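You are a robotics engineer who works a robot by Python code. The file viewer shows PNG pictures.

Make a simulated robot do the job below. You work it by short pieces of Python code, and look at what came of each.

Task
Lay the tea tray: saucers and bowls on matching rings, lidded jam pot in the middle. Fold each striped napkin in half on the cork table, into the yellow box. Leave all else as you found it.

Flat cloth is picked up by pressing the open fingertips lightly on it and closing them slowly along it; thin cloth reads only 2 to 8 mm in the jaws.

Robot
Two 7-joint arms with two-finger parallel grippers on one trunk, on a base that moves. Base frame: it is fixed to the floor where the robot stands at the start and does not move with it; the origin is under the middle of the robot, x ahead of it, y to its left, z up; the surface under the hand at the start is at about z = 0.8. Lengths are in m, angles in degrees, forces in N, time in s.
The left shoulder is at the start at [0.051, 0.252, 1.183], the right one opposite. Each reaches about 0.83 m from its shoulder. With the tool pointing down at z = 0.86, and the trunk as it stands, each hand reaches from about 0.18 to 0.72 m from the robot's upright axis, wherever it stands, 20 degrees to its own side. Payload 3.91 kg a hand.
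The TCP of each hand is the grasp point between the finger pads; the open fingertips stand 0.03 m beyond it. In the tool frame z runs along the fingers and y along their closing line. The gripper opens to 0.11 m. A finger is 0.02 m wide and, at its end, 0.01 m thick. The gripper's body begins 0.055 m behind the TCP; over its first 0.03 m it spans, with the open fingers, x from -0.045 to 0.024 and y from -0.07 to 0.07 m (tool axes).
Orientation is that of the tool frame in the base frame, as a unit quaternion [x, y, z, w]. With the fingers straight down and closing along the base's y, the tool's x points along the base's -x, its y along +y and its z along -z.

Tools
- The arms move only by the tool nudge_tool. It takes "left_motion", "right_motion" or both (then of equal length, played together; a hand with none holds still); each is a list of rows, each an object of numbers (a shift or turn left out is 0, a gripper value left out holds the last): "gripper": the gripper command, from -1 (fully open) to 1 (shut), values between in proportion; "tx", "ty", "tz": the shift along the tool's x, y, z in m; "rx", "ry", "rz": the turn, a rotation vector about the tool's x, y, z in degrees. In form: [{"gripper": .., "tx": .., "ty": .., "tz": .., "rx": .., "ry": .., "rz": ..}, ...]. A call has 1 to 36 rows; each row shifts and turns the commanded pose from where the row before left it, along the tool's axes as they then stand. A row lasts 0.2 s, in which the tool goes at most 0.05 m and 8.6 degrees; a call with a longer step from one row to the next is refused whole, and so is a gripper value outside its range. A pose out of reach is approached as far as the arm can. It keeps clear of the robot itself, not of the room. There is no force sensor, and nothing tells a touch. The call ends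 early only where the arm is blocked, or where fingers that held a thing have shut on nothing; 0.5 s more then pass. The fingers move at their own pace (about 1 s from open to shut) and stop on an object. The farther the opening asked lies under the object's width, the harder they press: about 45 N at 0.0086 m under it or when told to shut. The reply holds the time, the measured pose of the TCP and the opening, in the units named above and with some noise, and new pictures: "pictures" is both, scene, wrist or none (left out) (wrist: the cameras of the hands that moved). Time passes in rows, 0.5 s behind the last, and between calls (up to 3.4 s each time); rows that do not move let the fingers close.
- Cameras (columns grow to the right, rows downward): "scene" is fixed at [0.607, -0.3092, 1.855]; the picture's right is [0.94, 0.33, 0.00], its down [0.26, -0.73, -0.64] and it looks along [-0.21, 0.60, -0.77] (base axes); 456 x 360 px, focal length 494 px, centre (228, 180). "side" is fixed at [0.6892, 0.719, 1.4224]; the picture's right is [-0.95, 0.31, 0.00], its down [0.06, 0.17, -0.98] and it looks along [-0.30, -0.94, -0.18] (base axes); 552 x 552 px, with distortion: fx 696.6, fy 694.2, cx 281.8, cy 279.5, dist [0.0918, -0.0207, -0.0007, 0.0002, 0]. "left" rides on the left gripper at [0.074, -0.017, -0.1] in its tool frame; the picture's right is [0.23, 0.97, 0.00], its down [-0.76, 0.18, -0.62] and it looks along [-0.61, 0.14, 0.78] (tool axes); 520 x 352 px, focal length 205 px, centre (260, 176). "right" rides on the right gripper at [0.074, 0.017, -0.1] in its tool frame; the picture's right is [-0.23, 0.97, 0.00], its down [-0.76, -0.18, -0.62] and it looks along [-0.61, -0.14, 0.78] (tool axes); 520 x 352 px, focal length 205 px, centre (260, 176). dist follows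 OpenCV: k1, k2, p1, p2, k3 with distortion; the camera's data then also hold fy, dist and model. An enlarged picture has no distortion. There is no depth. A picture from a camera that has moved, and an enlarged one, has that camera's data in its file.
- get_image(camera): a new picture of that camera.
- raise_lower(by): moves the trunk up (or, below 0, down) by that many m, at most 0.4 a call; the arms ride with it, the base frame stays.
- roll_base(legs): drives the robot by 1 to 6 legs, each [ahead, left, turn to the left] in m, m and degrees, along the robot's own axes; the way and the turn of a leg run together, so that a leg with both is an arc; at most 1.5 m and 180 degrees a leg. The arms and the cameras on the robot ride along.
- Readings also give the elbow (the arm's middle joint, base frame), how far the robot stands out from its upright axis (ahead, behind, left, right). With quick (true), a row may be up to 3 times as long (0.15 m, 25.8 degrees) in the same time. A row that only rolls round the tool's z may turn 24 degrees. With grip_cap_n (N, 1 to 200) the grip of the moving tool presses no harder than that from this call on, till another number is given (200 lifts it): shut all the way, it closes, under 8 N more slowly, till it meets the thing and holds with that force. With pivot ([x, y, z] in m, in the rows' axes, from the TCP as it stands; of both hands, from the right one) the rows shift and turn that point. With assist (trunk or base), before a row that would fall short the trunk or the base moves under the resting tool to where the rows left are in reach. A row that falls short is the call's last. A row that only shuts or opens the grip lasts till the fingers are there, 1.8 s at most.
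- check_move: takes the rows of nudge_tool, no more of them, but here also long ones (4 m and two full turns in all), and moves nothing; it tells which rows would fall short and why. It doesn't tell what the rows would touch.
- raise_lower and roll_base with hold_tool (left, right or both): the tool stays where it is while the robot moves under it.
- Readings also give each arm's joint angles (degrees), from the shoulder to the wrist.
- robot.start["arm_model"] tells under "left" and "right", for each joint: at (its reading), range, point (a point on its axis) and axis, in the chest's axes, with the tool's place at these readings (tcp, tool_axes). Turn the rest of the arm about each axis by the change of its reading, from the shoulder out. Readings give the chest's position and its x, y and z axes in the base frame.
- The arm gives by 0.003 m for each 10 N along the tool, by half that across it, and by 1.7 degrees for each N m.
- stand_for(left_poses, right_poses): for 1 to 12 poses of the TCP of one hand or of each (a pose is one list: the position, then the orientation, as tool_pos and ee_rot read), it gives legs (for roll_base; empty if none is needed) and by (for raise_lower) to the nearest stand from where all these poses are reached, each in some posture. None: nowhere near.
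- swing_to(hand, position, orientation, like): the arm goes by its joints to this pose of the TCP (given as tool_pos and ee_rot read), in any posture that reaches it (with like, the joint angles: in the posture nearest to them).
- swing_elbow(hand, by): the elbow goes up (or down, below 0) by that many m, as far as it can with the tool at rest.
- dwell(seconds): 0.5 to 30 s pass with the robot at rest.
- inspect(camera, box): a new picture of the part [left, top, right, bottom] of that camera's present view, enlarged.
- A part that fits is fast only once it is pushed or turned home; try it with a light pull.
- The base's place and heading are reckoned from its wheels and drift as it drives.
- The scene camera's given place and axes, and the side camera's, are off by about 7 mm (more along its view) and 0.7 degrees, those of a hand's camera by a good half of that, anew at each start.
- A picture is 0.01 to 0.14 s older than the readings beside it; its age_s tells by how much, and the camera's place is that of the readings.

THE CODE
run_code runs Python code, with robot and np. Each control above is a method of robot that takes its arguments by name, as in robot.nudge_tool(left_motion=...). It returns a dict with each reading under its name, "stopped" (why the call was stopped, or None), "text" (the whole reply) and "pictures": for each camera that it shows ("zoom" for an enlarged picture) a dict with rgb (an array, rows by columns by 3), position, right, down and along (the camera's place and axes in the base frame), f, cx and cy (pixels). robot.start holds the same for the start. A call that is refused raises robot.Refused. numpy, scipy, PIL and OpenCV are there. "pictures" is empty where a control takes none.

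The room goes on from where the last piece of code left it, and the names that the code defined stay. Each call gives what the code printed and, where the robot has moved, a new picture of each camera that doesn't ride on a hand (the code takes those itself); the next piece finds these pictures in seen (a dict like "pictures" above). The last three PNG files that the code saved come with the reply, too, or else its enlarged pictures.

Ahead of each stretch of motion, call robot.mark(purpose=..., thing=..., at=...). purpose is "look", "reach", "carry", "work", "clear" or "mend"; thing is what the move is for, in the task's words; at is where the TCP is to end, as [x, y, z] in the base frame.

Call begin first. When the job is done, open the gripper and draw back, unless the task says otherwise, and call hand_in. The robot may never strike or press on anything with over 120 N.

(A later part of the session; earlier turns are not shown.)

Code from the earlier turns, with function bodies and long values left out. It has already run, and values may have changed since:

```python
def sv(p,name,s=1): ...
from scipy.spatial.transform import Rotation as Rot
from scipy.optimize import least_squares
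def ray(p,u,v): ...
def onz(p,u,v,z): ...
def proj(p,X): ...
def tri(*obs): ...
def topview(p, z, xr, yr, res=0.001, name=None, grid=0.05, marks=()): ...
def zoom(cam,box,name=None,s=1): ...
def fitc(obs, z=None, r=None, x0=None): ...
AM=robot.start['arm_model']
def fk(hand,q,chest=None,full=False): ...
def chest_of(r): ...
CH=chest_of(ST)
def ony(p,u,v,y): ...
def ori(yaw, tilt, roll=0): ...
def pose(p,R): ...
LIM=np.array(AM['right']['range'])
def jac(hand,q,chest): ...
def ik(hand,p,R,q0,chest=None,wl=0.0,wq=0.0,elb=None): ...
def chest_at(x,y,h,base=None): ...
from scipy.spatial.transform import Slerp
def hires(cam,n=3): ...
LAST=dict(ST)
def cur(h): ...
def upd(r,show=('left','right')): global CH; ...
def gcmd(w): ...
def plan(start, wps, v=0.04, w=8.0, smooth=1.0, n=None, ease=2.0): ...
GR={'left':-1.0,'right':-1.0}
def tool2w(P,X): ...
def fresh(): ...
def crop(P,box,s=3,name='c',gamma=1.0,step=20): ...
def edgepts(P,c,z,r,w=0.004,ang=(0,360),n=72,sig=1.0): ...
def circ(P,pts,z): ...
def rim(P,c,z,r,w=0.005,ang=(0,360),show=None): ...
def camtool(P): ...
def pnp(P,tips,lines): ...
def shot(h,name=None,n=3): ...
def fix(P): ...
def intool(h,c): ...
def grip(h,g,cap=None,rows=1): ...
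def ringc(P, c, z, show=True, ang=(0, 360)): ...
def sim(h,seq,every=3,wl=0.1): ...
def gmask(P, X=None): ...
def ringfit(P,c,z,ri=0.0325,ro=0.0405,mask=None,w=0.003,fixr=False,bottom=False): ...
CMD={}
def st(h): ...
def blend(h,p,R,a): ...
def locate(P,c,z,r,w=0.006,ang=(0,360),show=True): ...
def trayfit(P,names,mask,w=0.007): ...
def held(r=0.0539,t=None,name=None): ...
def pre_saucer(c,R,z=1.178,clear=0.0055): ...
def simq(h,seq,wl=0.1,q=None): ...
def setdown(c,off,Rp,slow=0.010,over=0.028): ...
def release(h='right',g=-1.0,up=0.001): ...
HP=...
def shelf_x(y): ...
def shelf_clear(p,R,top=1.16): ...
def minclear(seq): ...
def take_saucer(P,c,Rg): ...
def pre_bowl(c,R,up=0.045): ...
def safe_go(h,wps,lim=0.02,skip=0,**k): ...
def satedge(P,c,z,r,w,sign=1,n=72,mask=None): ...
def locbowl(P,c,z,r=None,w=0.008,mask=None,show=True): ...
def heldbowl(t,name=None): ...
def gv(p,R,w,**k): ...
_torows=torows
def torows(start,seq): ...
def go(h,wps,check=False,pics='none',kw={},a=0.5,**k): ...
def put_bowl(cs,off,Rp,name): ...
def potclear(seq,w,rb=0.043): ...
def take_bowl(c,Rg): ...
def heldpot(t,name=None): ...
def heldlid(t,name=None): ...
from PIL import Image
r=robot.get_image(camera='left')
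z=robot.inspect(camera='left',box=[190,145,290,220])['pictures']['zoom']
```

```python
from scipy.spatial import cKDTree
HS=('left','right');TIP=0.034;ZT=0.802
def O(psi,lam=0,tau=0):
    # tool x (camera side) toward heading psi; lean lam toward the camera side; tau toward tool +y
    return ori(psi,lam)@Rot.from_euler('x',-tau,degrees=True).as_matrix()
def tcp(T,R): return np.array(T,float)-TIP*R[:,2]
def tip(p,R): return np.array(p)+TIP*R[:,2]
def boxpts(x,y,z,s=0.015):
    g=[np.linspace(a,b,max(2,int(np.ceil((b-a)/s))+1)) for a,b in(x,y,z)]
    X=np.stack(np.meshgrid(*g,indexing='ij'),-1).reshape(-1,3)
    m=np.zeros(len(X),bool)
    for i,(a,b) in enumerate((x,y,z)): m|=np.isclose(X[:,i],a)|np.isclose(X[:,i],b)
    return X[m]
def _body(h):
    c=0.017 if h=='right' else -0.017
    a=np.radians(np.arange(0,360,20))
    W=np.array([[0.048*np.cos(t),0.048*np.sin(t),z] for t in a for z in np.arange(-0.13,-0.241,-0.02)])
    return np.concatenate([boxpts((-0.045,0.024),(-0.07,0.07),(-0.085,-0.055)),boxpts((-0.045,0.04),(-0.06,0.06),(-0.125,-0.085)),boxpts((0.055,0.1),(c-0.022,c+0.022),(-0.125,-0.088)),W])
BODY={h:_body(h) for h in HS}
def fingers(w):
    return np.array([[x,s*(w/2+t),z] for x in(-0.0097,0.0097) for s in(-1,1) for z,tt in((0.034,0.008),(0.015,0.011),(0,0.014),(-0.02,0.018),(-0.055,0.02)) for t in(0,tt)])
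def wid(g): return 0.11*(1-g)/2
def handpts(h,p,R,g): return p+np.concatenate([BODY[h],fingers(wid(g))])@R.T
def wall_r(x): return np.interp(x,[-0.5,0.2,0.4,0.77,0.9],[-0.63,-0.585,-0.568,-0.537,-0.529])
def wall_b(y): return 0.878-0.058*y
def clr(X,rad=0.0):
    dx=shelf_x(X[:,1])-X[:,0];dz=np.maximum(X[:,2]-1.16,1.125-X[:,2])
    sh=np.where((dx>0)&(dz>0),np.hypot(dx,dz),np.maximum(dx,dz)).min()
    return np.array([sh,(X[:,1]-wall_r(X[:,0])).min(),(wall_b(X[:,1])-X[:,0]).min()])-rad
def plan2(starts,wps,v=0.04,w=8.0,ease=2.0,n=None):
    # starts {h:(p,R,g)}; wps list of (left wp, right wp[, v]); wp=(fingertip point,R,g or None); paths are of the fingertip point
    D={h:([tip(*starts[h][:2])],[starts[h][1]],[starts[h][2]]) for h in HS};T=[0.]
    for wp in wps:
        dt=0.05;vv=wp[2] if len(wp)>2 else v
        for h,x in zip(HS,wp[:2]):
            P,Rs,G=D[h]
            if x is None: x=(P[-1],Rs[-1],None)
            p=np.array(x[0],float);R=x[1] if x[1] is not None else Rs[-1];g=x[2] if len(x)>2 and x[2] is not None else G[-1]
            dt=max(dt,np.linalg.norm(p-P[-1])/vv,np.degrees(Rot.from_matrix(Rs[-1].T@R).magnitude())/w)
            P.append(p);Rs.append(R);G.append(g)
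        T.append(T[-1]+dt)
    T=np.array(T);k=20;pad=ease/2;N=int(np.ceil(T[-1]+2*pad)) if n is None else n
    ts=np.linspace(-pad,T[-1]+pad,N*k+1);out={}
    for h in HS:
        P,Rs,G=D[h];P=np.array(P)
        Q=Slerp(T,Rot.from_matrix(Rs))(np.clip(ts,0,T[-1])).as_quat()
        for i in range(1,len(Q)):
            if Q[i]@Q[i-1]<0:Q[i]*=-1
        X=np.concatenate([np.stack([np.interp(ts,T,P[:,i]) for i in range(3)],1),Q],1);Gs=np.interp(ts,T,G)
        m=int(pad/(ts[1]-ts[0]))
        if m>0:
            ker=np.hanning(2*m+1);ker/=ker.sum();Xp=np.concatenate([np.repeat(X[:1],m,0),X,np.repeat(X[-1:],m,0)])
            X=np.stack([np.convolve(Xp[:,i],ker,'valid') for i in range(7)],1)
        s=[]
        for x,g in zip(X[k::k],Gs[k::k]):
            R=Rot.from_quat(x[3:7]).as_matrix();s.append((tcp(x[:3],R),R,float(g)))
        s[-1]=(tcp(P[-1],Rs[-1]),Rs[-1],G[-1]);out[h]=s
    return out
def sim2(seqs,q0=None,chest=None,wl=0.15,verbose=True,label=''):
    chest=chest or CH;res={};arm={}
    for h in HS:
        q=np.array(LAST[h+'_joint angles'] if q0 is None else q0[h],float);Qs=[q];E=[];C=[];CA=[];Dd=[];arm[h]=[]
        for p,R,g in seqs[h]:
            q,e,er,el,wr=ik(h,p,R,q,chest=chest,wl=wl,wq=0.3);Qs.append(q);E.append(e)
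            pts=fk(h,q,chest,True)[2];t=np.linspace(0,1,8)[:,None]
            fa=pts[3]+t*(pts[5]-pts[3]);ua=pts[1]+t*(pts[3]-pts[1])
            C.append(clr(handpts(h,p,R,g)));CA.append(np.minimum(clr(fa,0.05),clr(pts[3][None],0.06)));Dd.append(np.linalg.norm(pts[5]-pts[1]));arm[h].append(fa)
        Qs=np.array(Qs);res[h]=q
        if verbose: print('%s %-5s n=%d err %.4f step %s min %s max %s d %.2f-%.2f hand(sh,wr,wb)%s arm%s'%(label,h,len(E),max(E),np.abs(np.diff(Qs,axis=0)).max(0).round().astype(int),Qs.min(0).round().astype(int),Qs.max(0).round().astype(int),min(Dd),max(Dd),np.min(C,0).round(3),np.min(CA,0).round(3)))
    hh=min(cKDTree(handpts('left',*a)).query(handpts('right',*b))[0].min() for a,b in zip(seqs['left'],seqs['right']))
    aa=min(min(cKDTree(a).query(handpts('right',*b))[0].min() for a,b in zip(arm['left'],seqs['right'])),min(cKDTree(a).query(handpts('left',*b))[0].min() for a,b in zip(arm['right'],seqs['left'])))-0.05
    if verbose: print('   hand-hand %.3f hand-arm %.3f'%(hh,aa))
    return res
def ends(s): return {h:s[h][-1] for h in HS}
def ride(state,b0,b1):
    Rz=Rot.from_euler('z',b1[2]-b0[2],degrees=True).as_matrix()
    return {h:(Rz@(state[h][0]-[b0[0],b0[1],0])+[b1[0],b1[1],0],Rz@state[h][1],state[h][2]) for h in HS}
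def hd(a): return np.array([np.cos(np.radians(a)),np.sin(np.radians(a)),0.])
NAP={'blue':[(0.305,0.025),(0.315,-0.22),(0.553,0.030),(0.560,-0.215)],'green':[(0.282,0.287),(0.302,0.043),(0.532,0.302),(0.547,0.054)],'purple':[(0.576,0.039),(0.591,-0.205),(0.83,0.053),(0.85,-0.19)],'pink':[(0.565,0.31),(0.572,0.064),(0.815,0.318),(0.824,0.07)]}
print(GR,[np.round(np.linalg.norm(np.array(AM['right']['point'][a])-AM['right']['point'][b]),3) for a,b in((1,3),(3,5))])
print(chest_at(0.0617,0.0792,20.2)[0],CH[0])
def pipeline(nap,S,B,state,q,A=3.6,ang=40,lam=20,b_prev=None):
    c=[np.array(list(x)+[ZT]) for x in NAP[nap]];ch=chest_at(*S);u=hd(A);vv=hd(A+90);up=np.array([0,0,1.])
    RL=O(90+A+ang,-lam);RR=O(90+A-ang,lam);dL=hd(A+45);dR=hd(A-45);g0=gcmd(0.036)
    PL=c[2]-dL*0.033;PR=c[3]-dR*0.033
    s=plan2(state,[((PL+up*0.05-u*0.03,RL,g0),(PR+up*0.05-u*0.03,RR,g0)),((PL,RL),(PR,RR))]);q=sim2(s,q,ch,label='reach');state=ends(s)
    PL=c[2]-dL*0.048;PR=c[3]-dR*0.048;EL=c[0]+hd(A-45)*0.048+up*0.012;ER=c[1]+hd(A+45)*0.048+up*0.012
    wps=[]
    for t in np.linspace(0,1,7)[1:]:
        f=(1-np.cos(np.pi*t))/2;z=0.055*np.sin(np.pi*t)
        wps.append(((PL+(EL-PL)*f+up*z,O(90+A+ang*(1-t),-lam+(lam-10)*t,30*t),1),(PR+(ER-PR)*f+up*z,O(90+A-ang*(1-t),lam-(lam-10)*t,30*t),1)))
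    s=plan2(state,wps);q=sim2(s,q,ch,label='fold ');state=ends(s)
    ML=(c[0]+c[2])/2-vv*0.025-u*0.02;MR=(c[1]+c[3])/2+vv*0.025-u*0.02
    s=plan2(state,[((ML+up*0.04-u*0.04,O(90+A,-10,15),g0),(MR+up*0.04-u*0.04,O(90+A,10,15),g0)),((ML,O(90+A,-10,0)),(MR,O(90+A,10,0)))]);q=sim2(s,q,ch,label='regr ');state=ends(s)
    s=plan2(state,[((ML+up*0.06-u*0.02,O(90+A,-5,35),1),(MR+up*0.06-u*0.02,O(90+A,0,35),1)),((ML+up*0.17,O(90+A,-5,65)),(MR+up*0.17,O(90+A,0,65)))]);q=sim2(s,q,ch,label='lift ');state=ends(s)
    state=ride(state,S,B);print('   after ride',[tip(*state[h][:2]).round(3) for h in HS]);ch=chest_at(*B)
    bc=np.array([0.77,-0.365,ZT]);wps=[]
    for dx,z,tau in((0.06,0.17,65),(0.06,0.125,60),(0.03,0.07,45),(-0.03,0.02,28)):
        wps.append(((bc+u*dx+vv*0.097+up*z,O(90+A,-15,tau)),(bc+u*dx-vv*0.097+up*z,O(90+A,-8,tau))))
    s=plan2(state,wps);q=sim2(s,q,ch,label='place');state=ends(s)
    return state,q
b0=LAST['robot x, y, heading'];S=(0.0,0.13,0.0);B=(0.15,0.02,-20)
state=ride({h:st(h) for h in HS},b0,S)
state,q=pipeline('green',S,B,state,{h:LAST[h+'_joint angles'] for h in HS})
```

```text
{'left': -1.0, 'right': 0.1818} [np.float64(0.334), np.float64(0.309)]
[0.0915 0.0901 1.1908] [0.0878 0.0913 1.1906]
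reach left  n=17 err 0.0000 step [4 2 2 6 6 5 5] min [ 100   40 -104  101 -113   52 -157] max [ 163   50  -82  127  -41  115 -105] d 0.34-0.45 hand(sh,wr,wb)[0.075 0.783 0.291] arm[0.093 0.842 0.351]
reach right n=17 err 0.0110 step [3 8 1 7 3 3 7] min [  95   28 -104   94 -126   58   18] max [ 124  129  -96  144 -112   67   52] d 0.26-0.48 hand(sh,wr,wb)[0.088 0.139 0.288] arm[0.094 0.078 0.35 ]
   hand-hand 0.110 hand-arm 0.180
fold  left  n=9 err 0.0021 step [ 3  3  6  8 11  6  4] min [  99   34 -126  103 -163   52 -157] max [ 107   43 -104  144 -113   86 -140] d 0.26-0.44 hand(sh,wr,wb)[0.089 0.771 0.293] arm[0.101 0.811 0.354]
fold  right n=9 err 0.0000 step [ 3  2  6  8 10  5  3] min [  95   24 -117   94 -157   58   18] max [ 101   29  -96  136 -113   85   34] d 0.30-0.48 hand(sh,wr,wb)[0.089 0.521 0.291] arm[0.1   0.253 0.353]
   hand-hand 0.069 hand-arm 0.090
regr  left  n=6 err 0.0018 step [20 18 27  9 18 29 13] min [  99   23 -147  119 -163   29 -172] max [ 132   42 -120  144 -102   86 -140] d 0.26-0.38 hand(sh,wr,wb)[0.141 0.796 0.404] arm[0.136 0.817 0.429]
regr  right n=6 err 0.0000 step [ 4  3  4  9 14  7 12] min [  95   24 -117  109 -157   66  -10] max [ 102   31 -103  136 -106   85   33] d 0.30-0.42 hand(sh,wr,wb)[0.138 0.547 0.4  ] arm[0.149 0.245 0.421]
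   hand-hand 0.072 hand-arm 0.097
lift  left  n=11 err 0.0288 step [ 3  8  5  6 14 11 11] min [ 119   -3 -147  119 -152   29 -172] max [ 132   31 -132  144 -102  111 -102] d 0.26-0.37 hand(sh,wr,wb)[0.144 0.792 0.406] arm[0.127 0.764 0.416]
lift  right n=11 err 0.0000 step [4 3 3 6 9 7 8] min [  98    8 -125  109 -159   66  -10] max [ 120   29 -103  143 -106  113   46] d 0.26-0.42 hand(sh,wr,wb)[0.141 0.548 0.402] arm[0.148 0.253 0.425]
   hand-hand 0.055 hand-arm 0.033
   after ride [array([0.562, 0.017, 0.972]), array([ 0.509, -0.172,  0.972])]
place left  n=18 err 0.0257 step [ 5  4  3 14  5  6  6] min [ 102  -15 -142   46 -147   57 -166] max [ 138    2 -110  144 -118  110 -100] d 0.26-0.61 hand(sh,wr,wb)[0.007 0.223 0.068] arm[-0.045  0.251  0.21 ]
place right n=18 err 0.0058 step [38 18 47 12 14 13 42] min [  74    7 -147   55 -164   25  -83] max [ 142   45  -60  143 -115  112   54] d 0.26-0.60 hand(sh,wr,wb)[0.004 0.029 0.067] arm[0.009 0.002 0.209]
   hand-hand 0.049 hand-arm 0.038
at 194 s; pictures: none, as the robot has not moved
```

```python
A=3.6;U=hd(A);V=hd(A+90);UP=np.array([0,0,1.]);SG={'left':1,'right':-1}
def OH(h,ang=0,lam=0,tau=0,A=3.6):
    # both cameras inward; ang: closing line turned outward from ahead; lam: fingers lean inward; tau: fingers lean ahead
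    s=SG[h];return O(A-s*90+s*ang,lam,-s*tau)
def scan(h,T,R,ch,q0,els=(1.2,1.15,1.1,1.05,1.0,0.95)):
    p=tcp(T,R);q=q0
    for el in els:
        def res(q):
            a,A_,pts=fk(h,q,ch,True);return np.concatenate([(a-p)*100,Rot.from_matrix(A_@R.T).as_rotvec()*20,[(pts[3][2]-el)*10]])
        q=least_squares(res,np.clip(q,LIM[:,0]+.01,LIM[:,1]-.01),bounds=(LIM[:,0],LIM[:,1]),x_scale=30,max_nfev=80).x
        a,A_,pts=fk(h,q,ch,True);t=np.linspace(0,1,8)[:,None];fa=pts[3]+t*(pts[5]-pts[3])
        print('  ',h,'el',pts[3].round(3),'q',q.round().astype(int),'e %.4f'%np.linalg.norm(a-p),'d %.3f'%np.linalg.norm(pts[5]-pts[1]),np.minimum(clr(fa,0.05),clr(pts[3][None],0.06)).round(3))
q0=np.array([100,28,-100,110,-125,70,20.])
bc=np.array([0.77,-0.365,ZT])
for B in [(0.14,0.0,-18),(0.14,-0.08,-10)]:
    ch=chest_at(*B);print(B)
    for dx,z,tau in((0.06,0.14,62),(-0.03,0.02,28)):
        scan('left',bc+U*dx+V*0.097+UP*z,OH('left',0,25,tau),ch,q0)
        scan('right',bc+U*dx-V*0.097+UP*z,OH('right',0,-8,tau),ch,q0)
ch=chest_at(-0.02,0.13,0);print('near')
scan('left',[0.5,0.27,ZT],OH('left',40,20,0),ch,q0);scan('left',[0.32,0.255,ZT],OH('left',0,15,30),ch,q0)
scan('right',[0.52,0.08,ZT],OH('right',40,20,0),ch,q0);scan('right',[0.335,0.08,ZT],OH('right',0,15,30),ch,q0)
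```

```text
(0.14, 0.0, -18)
   left el [0.521 0.009 1.2  ] q [ 119  -19 -143   54 -127   54   55] e 0.0000 d 0.598 [-0.031  0.267  0.218]
   left el [0.545 0.044 1.15 ] q [ 108  -10 -116   54 -149   64   42] e 0.0000 d 0.598 [-0.036  0.267  0.218]
   left el [0.545 0.058 1.108] q [  99   -7  -98   54 -164   68   32] e 0.0000 d 0.598 [-0.026  0.267  0.218]
   left el [0.545 0.057 1.108] q [  99   -7  -98   54 -164   68   32] e 0.0002 d 0.598 [-0.026  0.267  0.218]
   left el [0.545 0.057 1.107] q [  99   -7  -98   53 -164   68   32] e 0.0004 d 0.599 [-0.026  0.266  0.218]
   left el [0.545 0.057 1.107] q [  99   -7  -98   53 -164   68   32] e 0.0006 d 0.599 [-0.025  0.266  0.217]
   right el [ 0.363 -0.473  1.186] q [ 116   27 -128   61 -164    9    2] e 0.0001 d 0.581 [0.009 0.038 0.217]
   right el [ 0.349 -0.487  1.15 ] q [ 107   31 -109   61 -138   14  -39] e 0.0000 d 0.581 [0.015 0.026 0.217]
   right el [ 0.335 -0.487  1.1  ] q [  95   32  -83   61 -131   22  -65] e 0.0000 d 0.581 [0.022 0.026 0.217]
   right el [ 0.329 -0.469  1.05 ] q [  83   28  -58   61 -134   31  -83] e 0.0000 d 0.581 [0.029 0.042 0.217]
   right el [ 0.334 -0.422  1.   ] q [  72   18  -28   61 -143   41 -103] e 0.0000 d 0.581 [0.029 0.042 0.217]
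   right el [ 0.356 -0.349  0.977] q [  69    2    2   62 -157   50 -124] e 0.0003 d 0.581 [0.029 0.042 0.217]
   left el [0.534 0.026 1.199] q [ 119  -16 -147   62 -101   26   40] e 0.0000 d 0.579 [-0.036  0.306  0.215]
   left el [0.56 0.07 1.15] q [ 109   -5 -123   62 -118   41   30] e 0.0000 d 0.579 [-0.046  0.306  0.215]
   left el [0.561 0.092 1.1  ] q [  99   -1 -104   62 -131   51   21] e 0.0000 d 0.579 [-0.033  0.306  0.215]
   left el [0.546 0.102 1.05 ] q [  88    0  -85   62 -144   59   10] e 0.0000 d 0.579 [0.019 0.306 0.215]
   left el [0.513 0.095 1.   ] q [  76   -3  -63   62 -159   66   -3] e 0.0000 d 0.579 [0.074 0.306 0.215]
   left el [0.499 0.089 0.986] q [  72   -5  -56   62 -164   67   -8] e 0.0002 d 0.579 [0.074 0.306 0.215]
   right el [ 0.389 -0.438  1.199] q [ 119   18 -147   59  -67   23  -76] e 0.0000 d 0.586 [0.016 0.055 0.214]
   right el [ 0.362 -0.472  1.15 ] q [ 108   27 -118   59  -95   38  -72] e 0.0000 d 0.586 [0.032 0.039 0.214]
   right el [ 0.344 -0.479  1.1  ] q [  96   30  -91   59 -112   49  -76] e 0.0000 d 0.586 [0.046 0.034 0.214]
   right el [ 0.333 -0.465  1.05 ] q [  84   28  -65   59 -128   59  -83] e 0.0000 d 0.586 [0.053 0.049 0.214]
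   right el [ 0.332 -0.425  1.   ] q [  73   19  -36   59 -147   69  -95] e 0.0000 d 0.586 [0.057 0.055 0.214]
   right el [ 0.341 -0.377  0.974] q [  68    9  -13   60 -164   74 -107] e 0.0002 d 0.585 [0.057 0.055 0.215]
(0.14, -0.08, -10)
   left el [0.534 0.014 1.2  ] q [ 118  -12 -132   65 -142   58   54] e 0.0000 d 0.572 [-0.039  0.267  0.218]
   left el [0.545 0.044 1.15 ] q [ 108   -6 -113   65 -155   64   41] e 0.0000 d 0.572 [-0.035  0.267  0.218]
   left el [0.543 0.055 1.114] q [ 101   -3 -101   65 -164   67   33] e 0.0000 d 0.572 [-0.027  0.267  0.218]
   left el [0.543 0.055 1.114] q [ 101   -3 -101   65 -164   67   33] e 0.0002 d 0.572 [-0.026  0.266  0.218]
   left el [0.543 0.055 1.113] q [ 100   -3 -100   65 -164   67   32] e 0.0003 d 0.573 [-0.026  0.266  0.217]
   left el [0.543 0.055 1.112] q [ 100   -3 -100   65 -164   67   32] e 0.0005 d 0.573 [-0.025  0.266  0.217]
   right el [ 0.386 -0.569  1.185] q [ 115   38 -120   81 -164   27   -3] e 0.0003 d 0.525 [ 0.006 -0.06   0.216]
   right el [ 0.374 -0.579  1.15 ] q [ 106   41 -106   81 -160   30  -18] e 0.0000 d 0.524 [ 0.014 -0.068  0.217]
   right el [ 0.36  -0.579  1.1  ] q [  93   42  -84   81 -155   34  -37] e 0.0000 d 0.524 [ 0.022 -0.068  0.217]
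   right el [ 0.349 -0.566  1.05 ] q [  80   39  -63   81 -154   39  -54] e 0.0000 d 0.524 [ 0.029 -0.054  0.217]
   right el [ 0.343 -0.535  1.   ] q [  69   32  -42   81 -155   44  -70] e 0.0000 d 0.524 [ 0.029 -0.022  0.217]
   right el [ 0.345 -0.47   0.95 ] q [  60   18  -18   81 -159   51  -92] e 0.0000 d 0.524 [0.029 0.042 0.217]
   left el [0.54  0.027 1.2  ] q [ 119  -10 -139   71 -115   28   41] e 0.0000 d 0.557 [-0.038  0.306  0.215]
   left el [0.553 0.068 1.15 ] q [ 109   -2 -120   71 -124   41   28] e 0.0000 d 0.557 [-0.039  0.306  0.215]
   left el [0.549 0.089 1.1  ] q [  99    3 -104   71 -132   50   18] e 0.0000 d 0.557 [-0.026  0.306  0.215]
   left el [0.533 0.098 1.05 ] q [  88    4  -88   71 -142   58    8] e 0.0000 d 0.557 [0.025 0.306 0.215]
   left el [0.504 0.091 1.   ] q [  77    1  -70   71 -153   65   -4] e 0.0000 d 0.557 [0.074 0.306 0.215]
   left el [0.468 0.07  0.963] q [  67   -4  -53   71 -164   69  -16] e 0.0001 d 0.557 [0.074 0.306 0.215]
   right el [ 0.41  -0.541  1.2  ] q [ 119   31 -134   79 -108   34  -40] e 0.0000 d 0.531 [ 0.014 -0.033  0.214]
   right el [ 0.388 -0.564  1.15 ] q [ 107   38 -113   79 -116   46  -47] e 0.0000 d 0.531 [ 0.029 -0.055  0.214]
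   right el [ 0.37 -0.57  1.1 ] q [  94   40  -91   79 -124   55  -55] e 0.0000 d 0.531 [ 0.044 -0.059  0.214]
   right el [ 0.356 -0.56   1.05 ] q [  81   38  -69   79 -133   64  -63] e 0.0000 d 0.531 [ 0.053 -0.048  0.214]
   right el [ 0.345 -0.533  1.   ] q [  69   32  -48   79 -143   72  -73] e 0.0000 d 0.531 [ 0.057 -0.02   0.214]
   right el [ 0.34  -0.476  0.95 ] q [  60   20  -24   79 -158   80  -87] e 0.0000 d 0.531 [0.057 0.037 0.214]
near
   left el [0.325 0.538 1.2  ] q [ 119   32 -131  101 -103   34   30] e 0.0000 d 0.454 [0.104 0.84  0.362]
   left el [0.308 0.564 1.15 ] q [ 107   38 -114  101 -108   46   25] e 0.0000 d 0.454 [0.109 0.84  0.362]
   left el [0.289 0.576 1.1  ] q [  95   41  -97  101 -114   56   20] e 0.0000 d 0.454 [0.109 0.84  0.362]
   left el [0.269 0.574 1.05 ] q [  81   40  -79  101 -119   66   14] e 0.0000 d 0.454 [0.109 0.84  0.362]
   left el [0.246 0.559 1.   ] q [  69   37  -61  101 -126   76    8] e 0.0000 d 0.454 [0.109 0.84  0.362]
   left el [0.221 0.526 0.95 ] q [  57   29  -44  101 -134   86   -1] e 0.0000 d 0.454 [0.109 0.84  0.362]
   left el [0.342 0.502 1.178] q [ 115   24 -143  140 -164   71   60] e 0.0028 d 0.276 [0.147 0.826 0.447]
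   left el [0.323 0.538 1.144] q [ 108   31 -136  140 -164   74   50] e 0.0025 d 0.276 [0.163 0.828 0.464]
   left el [0.298 0.568 1.108] q [ 100   38 -126  140 -164   76   39] e 0.0025 d 0.276 [0.188 0.828 0.487]
   left el [0.269 0.588 1.073] q [  90   43 -115  140 -164   78   29] e 0.0028 d 0.276 [0.22  0.829 0.515]
   left el [0.24  0.6   1.041] q [  79   46 -104  140 -164   80   21] e 0.0033 d 0.276 [0.255 0.83  0.544]
   left el [0.212 0.605 1.014] q [  69   47  -93  140 -164   81   13] e 0.0038 d 0.276 [0.288 0.831 0.57 ]
   right el [ 0.356 -0.196  1.2  ] q [ 118   17 -131   90  -91   33   21] e 0.0000 d 0.496 [0.098 0.316 0.352]
   right el [ 0.346 -0.226  1.15 ] q [ 108   23 -115   90 -101   45   19] e 0.0000 d 0.496 [0.102 0.286 0.352]
   right el [ 0.331 -0.241  1.1  ] q [  97   26  -99   90 -109   55   15] e 0.0000 d 0.496 [0.102 0.273 0.352]
   right el [ 0.312 -0.242  1.05 ] q [  86   26  -83   90 -117   66   11] e 0.0000 d 0.496 [0.102 0.274 0.352]
   right el [ 0.289 -0.228  1.   ] q [  74   23  -66   90 -126   76    4] e 0.0000 d 0.496 [0.102 0.29  0.352]
   right el [ 0.259 -0.193  0.95 ] q [  63   16  -48   90 -137   86   -5] e 0.0000 d 0.496 [0.102 0.327 0.352]
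   right el [ 0.362 -0.157  1.2  ] q [ 119    9 -142  133 -160   65   64] e 0.0000 d 0.312 [0.169 0.354 0.465]
   right el [ 0.351 -0.209  1.15 ] q [ 109   19 -132  133 -160   70   49] e 0.0000 d 0.312 [0.179 0.303 0.479]
   right el [ 0.329 -0.246  1.1  ] q [  99   26 -122  133 -160   74   37] e 0.0000 d 0.312 [0.205 0.268 0.503]
   right el [ 0.298 -0.271  1.05 ] q [  87   31 -110  133 -162   78   24] e 0.0000 d 0.312 [0.245 0.245 0.536]
   right el [ 0.258 -0.284  1.   ] q [  74   34  -97  133 -164   82   12] e 0.0000 d 0.312 [0.299 0.236 0.577]
   right el [ 0.24  -0.285  0.981] q [  68   34  -90  133 -164   83    7] e 0.0008 d 0.312 [0.322 0.236 0.594]
at 194 s; pictures: none, as the robot has not moved
```

```python
R0=np.array([[1,0,0],[0,-1,0],[0,0,-1.]])
def E_(ax,a): return Rot.from_euler(ax,a,degrees=True).as_matrix()
def OH(h,ang=0,lam=0,tau=0,A=3.6):
    s=SG[h];return E_('z',A+s*ang)@E_('y',-tau)@E_('z',-s*90)@E_('y',-lam)@R0
BOX=dict(c=np.array([0.669,-0.225,0]),a=3.6,l=0.185,w=0.30,top=0.845,t=0.006)
def sdbox(X,lo,hi):
    d=np.maximum(np.array(lo)-X,X-np.array(hi));return np.linalg.norm(np.maximum(d,0),axis=1)+np.minimum(d.max(1),0)
def clr_box(X):
    Y=(X-BOX['c'])@E_('z',BOX['a']);l,w,t,z=BOX['l'],BOX['w'],BOX['t'],BOX['top']
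    return min(sdbox(Y,lo,hi).min() for lo,hi in(((0,-w,0),(t,0,z)),((l-t,-w,0),(l,0,z)),((0,-t,0),(l,0,z)),((0,-w,0),(l,-w+t,z))))
TRAY=dict(c=np.array([0.33,-0.235,0]))
def clr_tray(X):
    Y=(X-TRAY['c'])@E_('z',3.6);d=[sdbox(Y,(0,-0.32,0),(0.32,0,0.826)).min()]
    for x,y,r,z in((0.401,-0.311,0.043,0.866),(0.412,-0.472,0.043,0.866),(0.561,-0.301,0.043,0.866),(0.573,-0.462,0.043,0.866),(0.486,-0.387,0.035,0.90)):
        a=np.hypot(X[:,0]-x,X[:,1]-y)-r;b=X[:,2]-z;d.append(np.where((a>0)&(b>0),np.hypot(a,b),np.maximum(a,b)).min())
    return min(d)
def sim2(seqs,q0=None,chest=None,wl=0.15,label=''):
    chest=chest or CH;res={};arm={}
    for h in HS:
        q=np.array(LAST[h+'_joint angles'] if q0 is None else q0[h],float);Qs=[q];E=[];C=[];CA=[];Dd=[];arm[h]=[]
        for p,R,g in seqs[h]:
            q,e,er,el,wr=ik(h,p,R,q,chest=chest,wl=wl,wq=0.3);Qs.append(q);E.append(e+np.radians(er)*0.1)
            pts=fk(h,q,chest,True)[2];t=np.linspace(0,1,8)[:,None];fa=pts[3]+t*(pts[5]-pts[3]);X=handpts(h,p,R,g)
            C.append(list(clr(X))+[clr_box(X),clr_tray(X)]);CA.append(np.minimum(clr(fa,0.05),clr(pts[3][None],0.06))[:2]);Dd.append(np.linalg.norm(pts[5]-pts[1]));arm[h].append(fa)
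        Qs=np.array(Qs);res[h]=q;mg=np.minimum(Qs[1:]-LIM[:,0],LIM[:,1]-Qs[1:]).min(0);j=mg.argmin();mm=lambda a:(np.min(a,0)*1000).round().astype(int)
        print('%s %s n=%d err %.3f step %d lim q%d:%d d %.2f-%.2f hand[sh,wr,wb,box,tray]%s arm[sh,wr]%s end%s'%(label,h[0],len(E),max(E),np.abs(np.diff(Qs,axis=0)).max(),j+1,mg[j],min(Dd),max(Dd),mm(C),mm(CA),q.round().astype(int)))
    hh=min(cKDTree(handpts('left',*a)).query(handpts('right',*b))[0].min() for a,b in zip(seqs['left'],seqs['right']))
    aa=min(min(cKDTree(a).query(handpts('right',*b))[0].min() for a,b in zip(arm['left'],seqs['right'])),min(cKDTree(a).query(handpts('left',*b))[0].min() for a,b in zip(arm['right'],seqs['left'])))-0.05
    print('      hand-hand %.3f hand-arm %.3f'%(hh,aa))
    return res
def both(f,v=None): return (f('left'),f('right'))+(() if v is None else (v,))
def pipeline(nap,S,B,state,q,ang=(40,40),lam=(20,20),lam1=(20,20),tau1=20,lam2=(25,0),xl=0.60,yl=(0.0),taul=55):
    c=[np.array(list(x)+[ZT]) for x in NAP[nap]];ch=chest_at(*S);D=lambda a:dict(zip(HS,a));ang,lam,lam1,lam2=D(ang),D(lam),D(lam1),D(lam2)
    near=D(c[:2]);far=D(c[2:]);g0=gcmd(0.036)
    P={h:far[h]-hd(A+SG[h]*45)*0.033 for h in HS}
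    s=plan2(state,[both(lambda h:(P[h]+UP*0.04-U*0.02,OH(h,ang[h],lam[h]),g0)),both(lambda h:(P[h],None))]);q=sim2(s,q,ch,label='reach');state=ends(s)
    P={h:far[h]-hd(A+SG[h]*45)*0.048 for h in HS};E={h:near[h]+hd(A-SG[h]*45)*0.048+UP*0.012 for h in HS};wps=[]
    for t in np.linspace(0,1,7)[1:]:
        f=(1-np.cos(np.pi*t))/2;z=0.055*np.sin(np.pi*t)
        wps.append(both(lambda h:(P[h]+(E[h]-P[h])*f+UP*z,OH(h,ang[h]*(1-t),lam[h]+(lam1[h]-lam[h])*t,tau1*t),1)))
    s=plan2(state,wps);q=sim2(s,q,ch,label='fold ');state=ends(s)
    M={h:(near[h]+far[h])/2-SG[h]*V*0.028-U*0.02 for h in HS}
    s=plan2(state,[both(lambda h:(M[h]+UP*0.035-U*0.03,OH(h,0,lam2[h],8),g0)),both(lambda h:(M[h],OH(h,0,lam2[h],0)))]);q=sim2(s,q,ch,label='regr ');state=ends(s)
    m=(M['left']+M['right'])/2;L=np.array([xl,m[1]+yl,0.975])
    s=plan2(state,[both(lambda h:(M[h]+UP*0.07-U*0.02,OH(h,0,lam2[h],taul*0.5),1)),both(lambda h:(M[h]+UP*0.13,OH(h,0,lam2[h],taul*0.8),1)),both(lambda h:(M[h]-m+L,OH(h,0,lam2[h],taul,A=A+S[2]-B[2]) if 0 else OH(h,0,lam2[h],taul)))]);q=sim2(s,q,ch,label='lift ');state=ends(s)
    state=ride(state,S,B);print('   after ride',[tip(*state[h][:2]).round(3) for h in HS],[clr(handpts(h,*state[h])).round(3) for h in HS]);ch=chest_at(*B)
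    bc=np.array([0.77,-0.365,ZT]);wps=[]
    for dx,z,tau in((0.055,0.17,62),(0.055,0.125,55),(0.03,0.075,42),(-0.025,0.033,25)):
        wps.append(both(lambda h:(bc+U*dx+SG[h]*V*0.095+UP*z,OH(h,0,lam2[h],tau))))
    s=plan2(state,wps);q=sim2(s,q,ch,label='place');state=ends(s)
    return state,q
S=(-0.04,0.13,0.0);B=(0.10,-0.01,-13)
state=ride({h:st(h) for h in HS},b0,S)
state,q=pipeline('green',S,B,state,{h:LAST[h+'_joint angles'] for h in HS},lam2=(28,-5),xl=0.55,yl=-0.08,taul=55)
```

```text
reach l n=20 err 0.000 step 7 lim q6:0 d 0.38-0.48 hand[sh,wr,wb,box,tray][ 67 786 288 490 466] arm[sh,wr][ 86 846] end[  97   38  -99   94 -108   54   14]
reach r n=20 err 0.008 step 7 lim q4:0 d 0.26-0.52 hand[sh,wr,wb,box,tray][ 87 142 288 242  67] arm[sh,wr][93 80] end[  95   25  -95   84 -108   57    9]
      hand-hand 0.115 hand-arm 0.188
fold  l n=9 err 0.000 step 8 lim q4:7 d 0.29-0.48 hand[sh,wr,wb,box,tray][ 89 769 292 488 457] arm[sh,wr][101 835] end[  87   52 -103  137 -147   62    7]
fold  r n=9 err 0.000 step 8 lim q4:15 d 0.33-0.51 hand[sh,wr,wb,box,tray][ 89 519 291 245 205] arm[sh,wr][100 215] end[  90   38 -103  129 -142   62    5]
      hand-hand 0.059 hand-arm 0.143
regr  l n=7 err 0.000 step 10 lim q4:7 d 0.29-0.41 hand[sh,wr,wb,box,tray][153 779 404 532 458] arm[sh,wr][164 860] end[ 87  51 -92 110 -98  51 -30]
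regr  r n=7 err 0.000 step 10 lim q4:15 d 0.33-0.47 hand[sh,wr,wb,box,tray][137 522 401 334 244] arm[sh,wr][148 217] end[  99   18 -101   96 -106   82  -12]
      hand-hand 0.046 hand-arm 0.106
lift  l n=12 err 0.000 step 12 lim q4:2 d 0.27-0.41 hand[sh,wr,wb,box,tray][ 67 712 316 441 423] arm[sh,wr][140 800] end[  85   38  -75  116 -156   56  -15]
lift  r n=12 err 0.000 step 8 lim q5:13 d 0.33-0.47 hand[sh,wr,wb,box,tray][ 68 514 316 270 230] arm[sh,wr][151 237] end[ 119   33 -113  116 -151   75   10]
      hand-hand 0.046 hand-arm 0.105
   after ride [array([ 0.681, -0.087,  0.975]), array([ 0.651, -0.276,  0.975])] [array([0.006, 0.449, 0.191]), array([0.022, 0.244, 0.235])]
place l n=14 err 0.000 step 11 lim q5:0 d 0.39-0.62 hand[sh,wr,wb,box,tray][ -7 237  68  22  37] arm[sh,wr][ -9 325] end[  93   -7  -88   43 -120   44  -22]
place r n=14 err 0.000 step 18 lim q5:10 d 0.40-0.61 hand[sh,wr,wb,box,tray][-8 40 71 37 39] arm[sh,wr][-9  1] end[ 103   27 -103   48  -93   48  -80]
      hand-hand 0.045 hand-arm 0.105
at 194 s; pictures: none, as the robot has not moved
```

```python
def legto(S):
    b=LAST['robot x, y, heading'];th=np.radians(S[2]-b[2]);d=(E_('z',-b[2])@np.array([S[0]-b[0],S[1]-b[1],0]))[:2]
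    if abs(th)>1e-4:
        a,c=np.sin(th)/th,(1-np.cos(th))/th;d=np.linalg.solve(np.array([[a,-c],[c,a]]),d)
    return [round(float(d[0]),4),round(float(d[1]),4),round(float(S[2]-b[2]),2)]
def drive(S,**k):
    r=robot.roll_base(legs=[legto(S)],**k);upd(r);CMD.clear();return r
def st2(): return {h:st(h) for h in HS}
def tips(): return {h:tip(*cur(h)) for h in HS}
def run2(seqs,check=False,a=0.5,pics='none',**kw):
    s=st2();rows={h:torows(s[h],seqs[h]) for h in HS};n=len(rows['left'])
    if check:
        print(n,'rows:',robot.check_move(left_motion=rows['left'][:36],right_motion=rows['right'][:36])['text']);return
    for i in range(0,n,36):
        r=robot.nudge_tool(left_motion=rows['left'][i:i+36],right_motion=rows['right'][i:i+36],pictures=pics,**kw)
        for h in HS: GR[h]=round(seqs[h][min(i+35,n-1)][2],4)
        upd(r)
        if r['stopped']:break
    for h in HS:
        p,R=cur(h);print('  ',h,'rows',n,'err mm',((p-seqs[h][-1][0])*1000).round(1),'rot',np.degrees(Rot.from_matrix(R@seqs[h][-1][1].T).as_rotvec()).round(2),'tip',tip(p,R).round(4))
        blend(h,seqs[h][-1][0],seqs[h][-1][1],1.0 if r['stopped'] else a)
    return r
def maxstep(seqs,starts=None):
    starts=starts or st2()
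    for h in HS:
        rows=_torows(starts[h],seqs[h]);print(h,'max row %.3f m %.1f deg'%(max(np.linalg.norm([r.get(k,0) for k in('tx','ty','tz')]) for r in rows),max(np.linalg.norm([r.get(k,0) for k in('rx','ry','rz')]) for r in rows)),end='; ')
    print()
def corners(nap):
    c=[np.array(list(x)+[ZT]) for x in NAP[nap]];return dict(zip(HS,c[:2])),dict(zip(HS,c[2:]))
print(robot.start.keys());print(LAST['time'])
for S in[(-0.04,0.13,0.0),(-0.035,0.11,6.0)]:
    state=ride(st2(),b0,S);print(S,legto(S),[tip(*state[h][:2]).round(3) for h in HS])
    near,far=corners('green');g0=gcmd(0.036)
    P={h:far[h]-hd(A+SG[h]*45)*0.033 for h in HS}
    Rm={h:Slerp([0,1],Rot.from_matrix([state[h][1],OH(h,40,20)]))(0.45).as_matrix() for h in HS}
    s=plan2(state,[(((0.38,0.32,1.08),Rm['left'],gcmd(0.07)),((0.44,-0.2,0.94),Rm['right'],gcmd(0.04))),both(lambda h:(P[h]+UP*0.055-U*0.02,OH(h,40,20),g0))])
    q=sim2(s,None,chest_at(*S),label='reach');maxstep(s,state)
    pipeline('green',S,(0.10,-0.01,-13),ends(s),q,lam2=(28,-5),xl=0.55,yl=-0.08,taul=62)
```

```text
dict_keys(['stopped', 'text', 'time', 'left_tool_pos', 'left_ee_rot', 'left_opening', 'left_joint angles', 'left_elbow', 'right_tool_pos', 'right_ee_rot', 'right_opening', 'right_joint angles', 'right_elbow', 'trunk travel left (down, up)', 'robot x, y, heading', 'stands out', 'chest position', 'chest axes', 'pictures', 'arm_model'])
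194.3
(-0.04, 0.13, 0.0) [-0.0917, 0.0682, -20.2] [array([0.271, 0.32 , 1.323]), array([ 0.239, -0.386,  0.956])]
reach l n=19 err 0.000 step 8 lim q6:0 d 0.38-0.45 hand[sh,wr,wb,box,tray][ 60 791 308 509 477] arm[sh,wr][ 81 846] end[ 102   42  -98  103 -106   59   18]
reach r n=19 err 0.000 step 7 lim q4:1 d 0.26-0.48 hand[sh,wr,wb,box,tray][ 73 142 308 222  74] arm[sh,wr][83 80] end[ 100   28  -93   94 -106   62   15]
      hand-hand 0.115 hand-arm 0.188
left max row 0.035 m 7.9 deg; right max row 0.036 m 4.1 deg; 
reach l n=4 err 0.000 step 4 lim q4:41 d 0.45-0.48 hand[sh,wr,wb,box,tray][ 85 792 288 490 466] arm[sh,wr][ 86 846] end[  96   39  -97   94 -109   55   14]
reach r n=4 err 0.000 step 5 lim q2:47 d 0.48-0.52 hand[sh,wr,wb,box,tray][ 84 519 288 242 202] arm[sh,wr][ 85 262] end[  94   25  -94   84 -108   58    9]
      hand-hand 0.115 hand-arm 0.188
fold  l n=9 err 0.000 step 8 lim q4:7 d 0.29-0.48 hand[sh,wr,wb,box,tray][ 89 769 292 488 457] arm[sh,wr][101 835] end[  86   52 -102  137 -147   62    6]
fold  r n=9 err 0.000 step 8 lim q4:15 d 0.33-0.51 hand[sh,wr,wb,box,tray][ 89 519 291 245 205] arm[sh,wr][100 215] end[  90   38 -103  129 -142   62    5]
      hand-hand 0.059 hand-arm 0.143
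regr  l n=7 err 0.000 step 10 lim q4:7 d 0.29-0.41 hand[sh,wr,wb,box,tray][153 779 404 532 458] arm[sh,wr][164 860] end[ 87  51 -92 110 -99  51 -30]
regr  r n=7 err 0.000 step 10 lim q4:15 d 0.33-0.47 hand[sh,wr,wb,box,tray][137 522 401 334 244] arm[sh,wr][148 217] end[  99   18 -101   96 -106   82  -12]
      hand-hand 0.046 hand-arm 0.106
lift  l n=13 err 0.003 step 13 lim q5:0 d 0.26-0.41 hand[sh,wr,wb,box,tray][ 74 713 316 441 423] arm[sh,wr][155 803] end[  57   27  -44  117 -164   61  -44]
lift  r n=13 err 0.000 step 8 lim q5:3 d 0.33-0.47 hand[sh,wr,wb,box,tray][ 81 514 317 270 221] arm[sh,wr][151 243] end[ 120   31 -118  117 -160   77   18]
      hand-hand 0.046 hand-arm 0.105
   after ride [array([ 0.681, -0.087,  0.975]), array([ 0.651, -0.276,  0.975])] [array([0.023, 0.449, 0.193]), array([0.034, 0.247, 0.236])]
place l n=14 err 0.006 step 26 lim q5:0 d 0.39-0.62 hand[sh,wr,wb,box,tray][ -1 237  68  22  37] arm[sh,wr][-39 325] end[  96   -7  -95   43 -113   42  -20]
place r n=14 err 0.000 step 22 lim q5:2 d 0.39-0.61 hand[sh,wr,wb,box,tray][-8 40 71 37 39] arm[sh,wr][-11   1] end[ 104   27 -106   48  -91   47  -80]
      hand-hand 0.045 hand-arm 0.104
(-0.035, 0.11, 6.0) [-0.0874, 0.052, -14.2] [array([0.254, 0.332, 1.323]), array([ 0.297, -0.374,  0.956])]
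reach l n=18 err 0.000 step 8 lim q6:0 d 0.40-0.46 hand[sh,wr,wb,box,tray][ 60 791 308 509 477] arm[sh,wr][ 81 846] end[ 104   36  -99   98 -103   58   13]
reach r n=18 err 0.000 step 6 lim q4:1 d 0.26-0.46 hand[sh,wr,wb,box,tray][ 73 144 308 221  74] arm[sh,wr][83 65] end[  99   34  -94  100 -110   63   22]
      hand-hand 0.115 hand-arm 0.188
left max row 0.038 m 8.0 deg; right max row 0.033 m 4.0 deg; 
reach l n=4 err 0.000 step 5 lim q4:46 d 0.47-0.50 hand[sh,wr,wb,box,tray][ 85 792 288 490 466] arm[sh,wr][ 86 846] end[  97   33  -98   89 -105   54    8]
reach r n=4 err 0.000 step 4 lim q4:43 d 0.46-0.49 hand[sh,wr,wb,box,tray][ 84 519 288 242 202] arm[sh,wr][ 85 245] end[  94   31  -94   91 -112   58   17]
      hand-hand 0.115 hand-arm 0.188
fold  l n=9 err 0.000 step 8 lim q4:10 d 0.31-0.50 hand[sh,wr,wb,box,tray][ 89 769 292 488 457] arm[sh,wr][101 835] end[  88   50 -102  134 -143   59    0]
fold  r n=9 err 0.000 step 8 lim q4:11 d 0.31-0.49 hand[sh,wr,wb,box,tray][ 89 519 291 245 205] arm[sh,wr][100 214] end[  89   40 -104  133 -146   66   12]
      hand-hand 0.059 hand-arm 0.143
regr  l n=7 err 0.000 step 10 lim q4:10 d 0.31-0.43 hand[sh,wr,wb,box,tray][153 779 404 532 458] arm[sh,wr][165 860] end[ 88  45 -92 106 -95  53 -36]
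regr  r n=7 err 0.000 step 9 lim q4:11 d 0.31-0.46 hand[sh,wr,wb,box,tray][137 522 401 334 244] arm[sh,wr][148 216] end[  98   22 -101  101 -106   82   -6]
      hand-hand 0.046 hand-arm 0.106
lift  l n=13 err 0.000 step 12 lim q5:0 d 0.28-0.43 hand[sh,wr,wb,box,tray][ 74 713 316 441 423] arm[sh,wr][157 801] end[  78   33  -71  114 -164   52  -23]
lift  r n=13 err 0.000 step 8 lim q5:4 d 0.31-0.45 hand[sh,wr,wb,box,tray][ 81 514 317 270 221] arm[sh,wr][151 241] end[ 123   34 -122  122 -159   82   23]
      hand-hand 0.046 hand-arm 0.105
   after ride [array([ 0.671, -0.127,  0.975]), array([ 0.622, -0.311,  0.975])] [array([0.024, 0.41 , 0.204]), array([0.044, 0.22 , 0.266])]
place l n=14 err 0.004 step 21 lim q5:0 d 0.40-0.62 hand[sh,wr,wb,box,tray][ -1 237  68  22  37] arm[sh,wr][-32 325] end[  95   -7  -94   43 -115   42  -20]
place r n=14 err 0.000 step 24 lim q5:1 d 0.36-0.61 hand[sh,wr,wb,box,tray][-8 40 71 37 39] arm[sh,wr][-11  -5] end[ 105   27 -107   48  -90   46  -80]
      hand-hand 0.044 hand-arm 0.103
at 194 s; pictures: none, as the robot has not moved
```

```python
near,far=corners('green')
robot.mark(purpose='reach',thing='green striped napkin',at=[0.51,0.08,0.836])
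r=drive((-0.035,0.115,5.0))
PL=shot('left','lf');PR=shot('right','rt')
topview(PL,0.803,(0.24,0.9),(-0.3,0.4),0.001,'tl',marks=[c for n in NAP for c in NAP[n]])
```

```text
t=196.0 stopped=None base=[-0.0449, 0.1128, 5.1] chest=[-0.0093, 0.1179, 1.1908]
 left p=[0.2548 0.3306 1.3568] tilt=0.4 yaw=-174.4 open=0.1099 elbow=[0.1411, 0.5762, 1.3968] q=[ 163   40  -86  101  -41  114 -105]
 right p=[ 0.2691 -0.3728  0.9863] tilt=30.1 yaw=-11.0 open=0.0454 elbow=[-0.1241, -0.424, 1.1372] q=[ 124  129 -104  142 -114   67   32]
at 196 s; pictures: scene, side, lf.png, rt.png, tl.png
```

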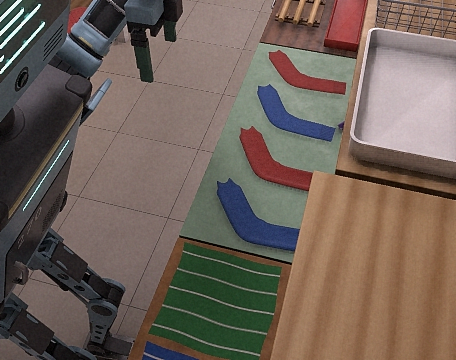

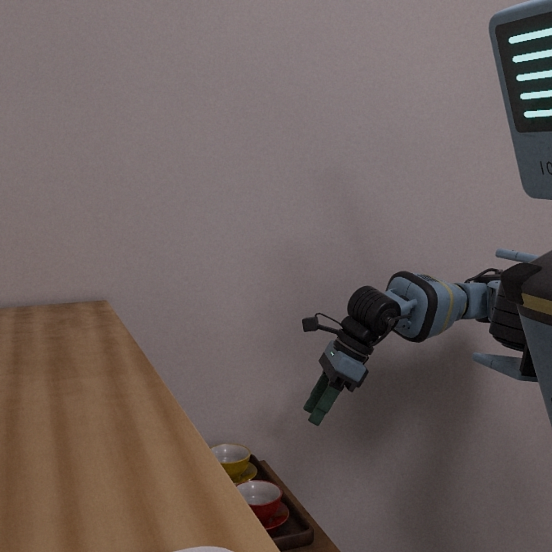

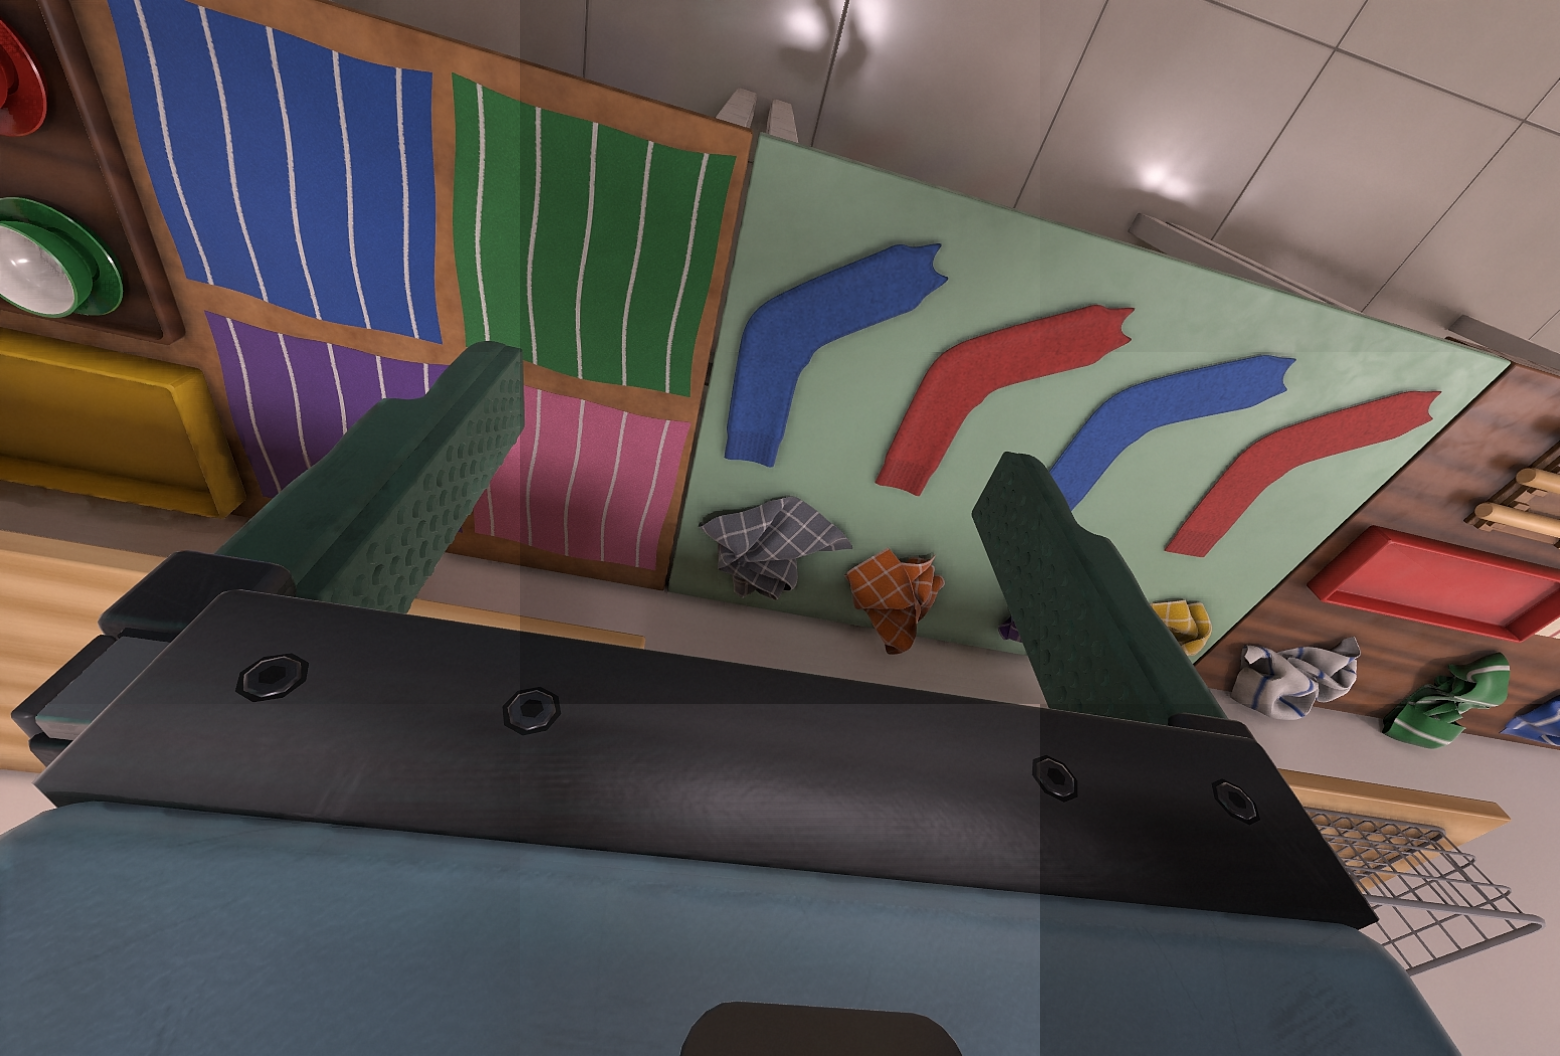

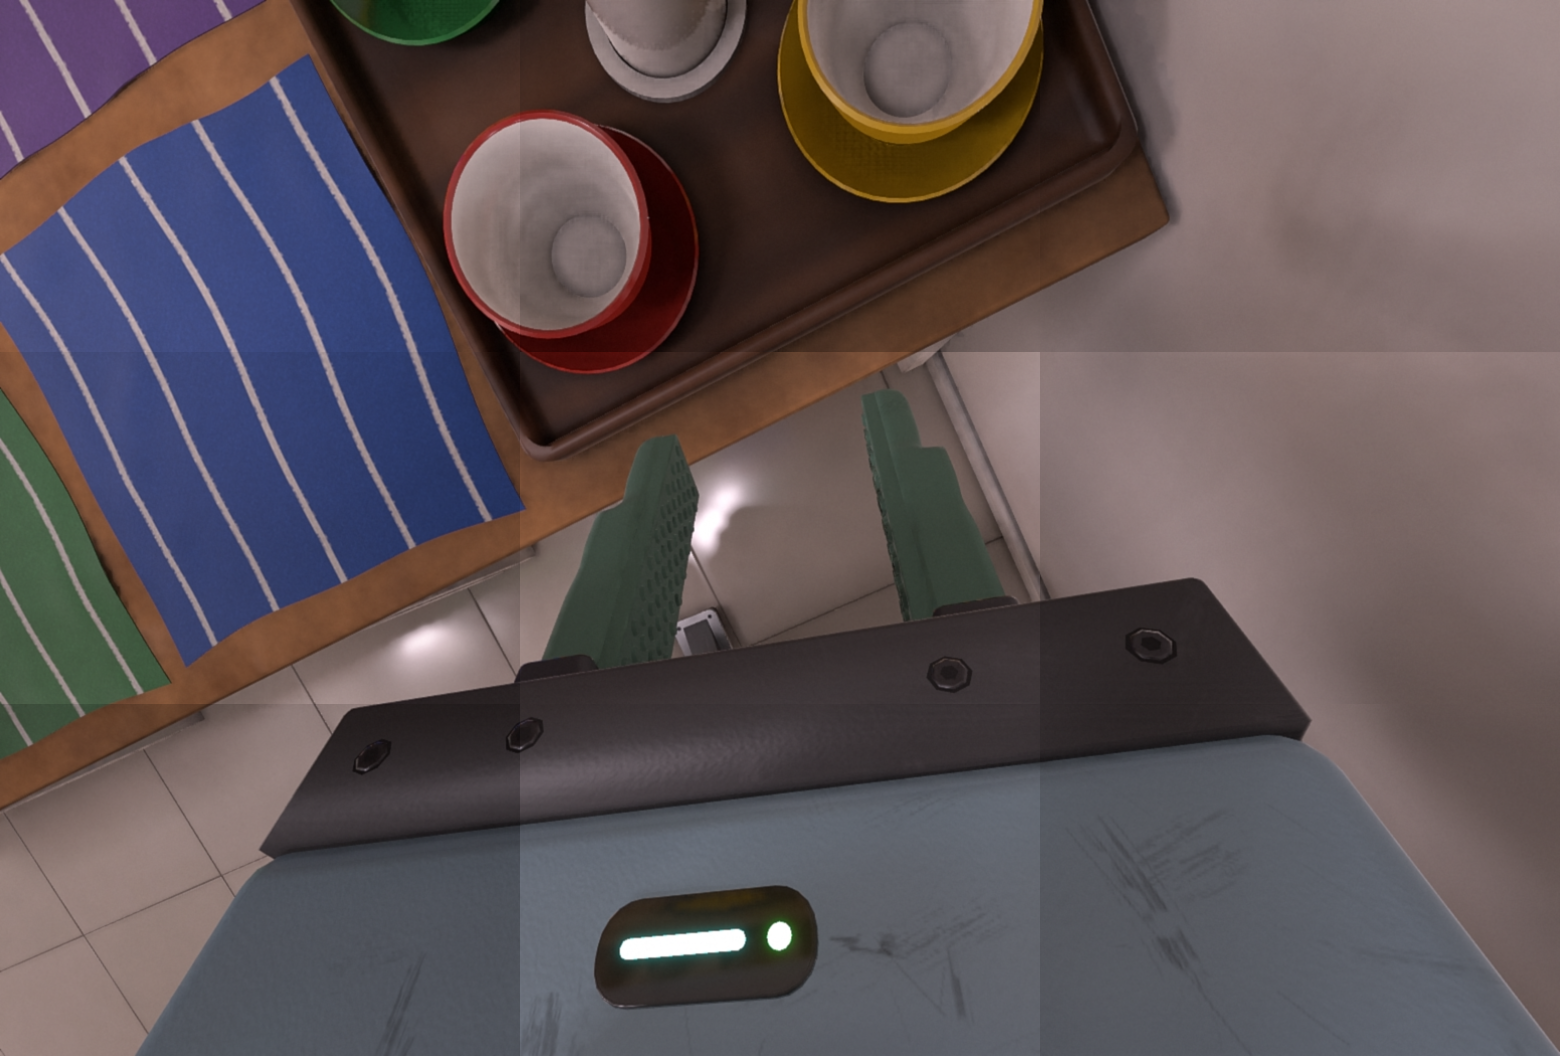

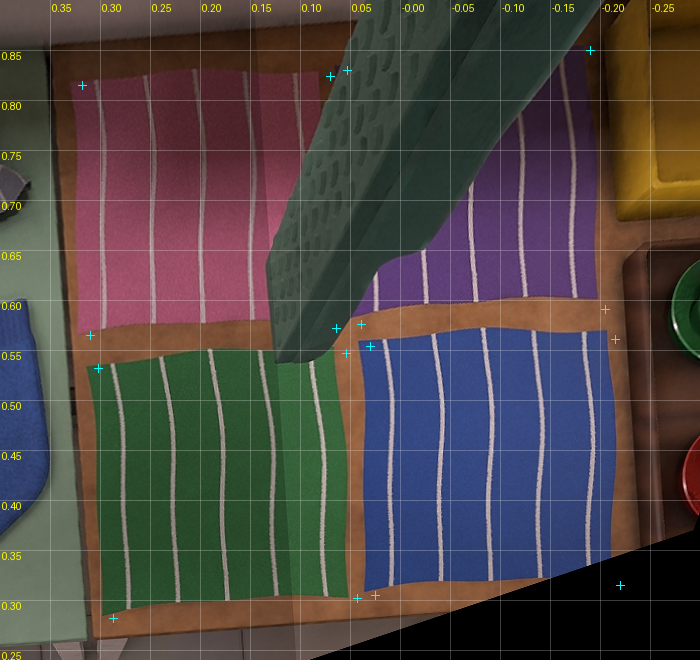

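```python
state=st2();near,far=corners('green');g0=gcmd(0.038)
far['left']=far['left']+[0.002,0.008,0]
P={h:far[h]-hd(A+SG[h]*45)*0.034 for h in HS}
Rm={h:Slerp([0,1],Rot.from_matrix([state[h][1],OH(h,40,15)]))(0.45).as_matrix() for h in HS}
s=plan2(state,[(((0.385,0.32,1.07),Rm['left'],gcmd(0.07)),((0.44,-0.2,0.94),Rm['right'],None)),both(lambda h:(P[h]+UP*0.05-U*0.012,OH(h,40,15),g0))])
# right gripper: one clean step rather than many tiny ones
s['right']=[(p,R,g0 if i>8 else state['right'][2]) for i,(p,R,g) in enumerate(s['right'])]
q=sim2(s,label='reach');maxstep(s);run2(s,check=True)
```

```text
reach l n=19 err 0.000 step 7 lim q6:0 d 0.40-0.49 hand[sh,wr,wb,box,tray][ 55 787 290 499 477] arm[sh,wr][ 62 839] end[ 105   33 -100   92  -99   62    9]
reach r n=19 err 0.000 step 6 lim q4:2 d 0.27-0.49 hand[sh,wr,wb,box,tray][ 62 143 292 219  75] arm[sh,wr][66 70] end[ 100   30  -94   93 -105   67   17]
      hand-hand 0.102 hand-arm 0.170
left max row 0.037 m 7.6 deg; right max row 0.032 m 3.9 deg; 
19 rows: every row is in reach
at 196 s; pictures: scene, side
```

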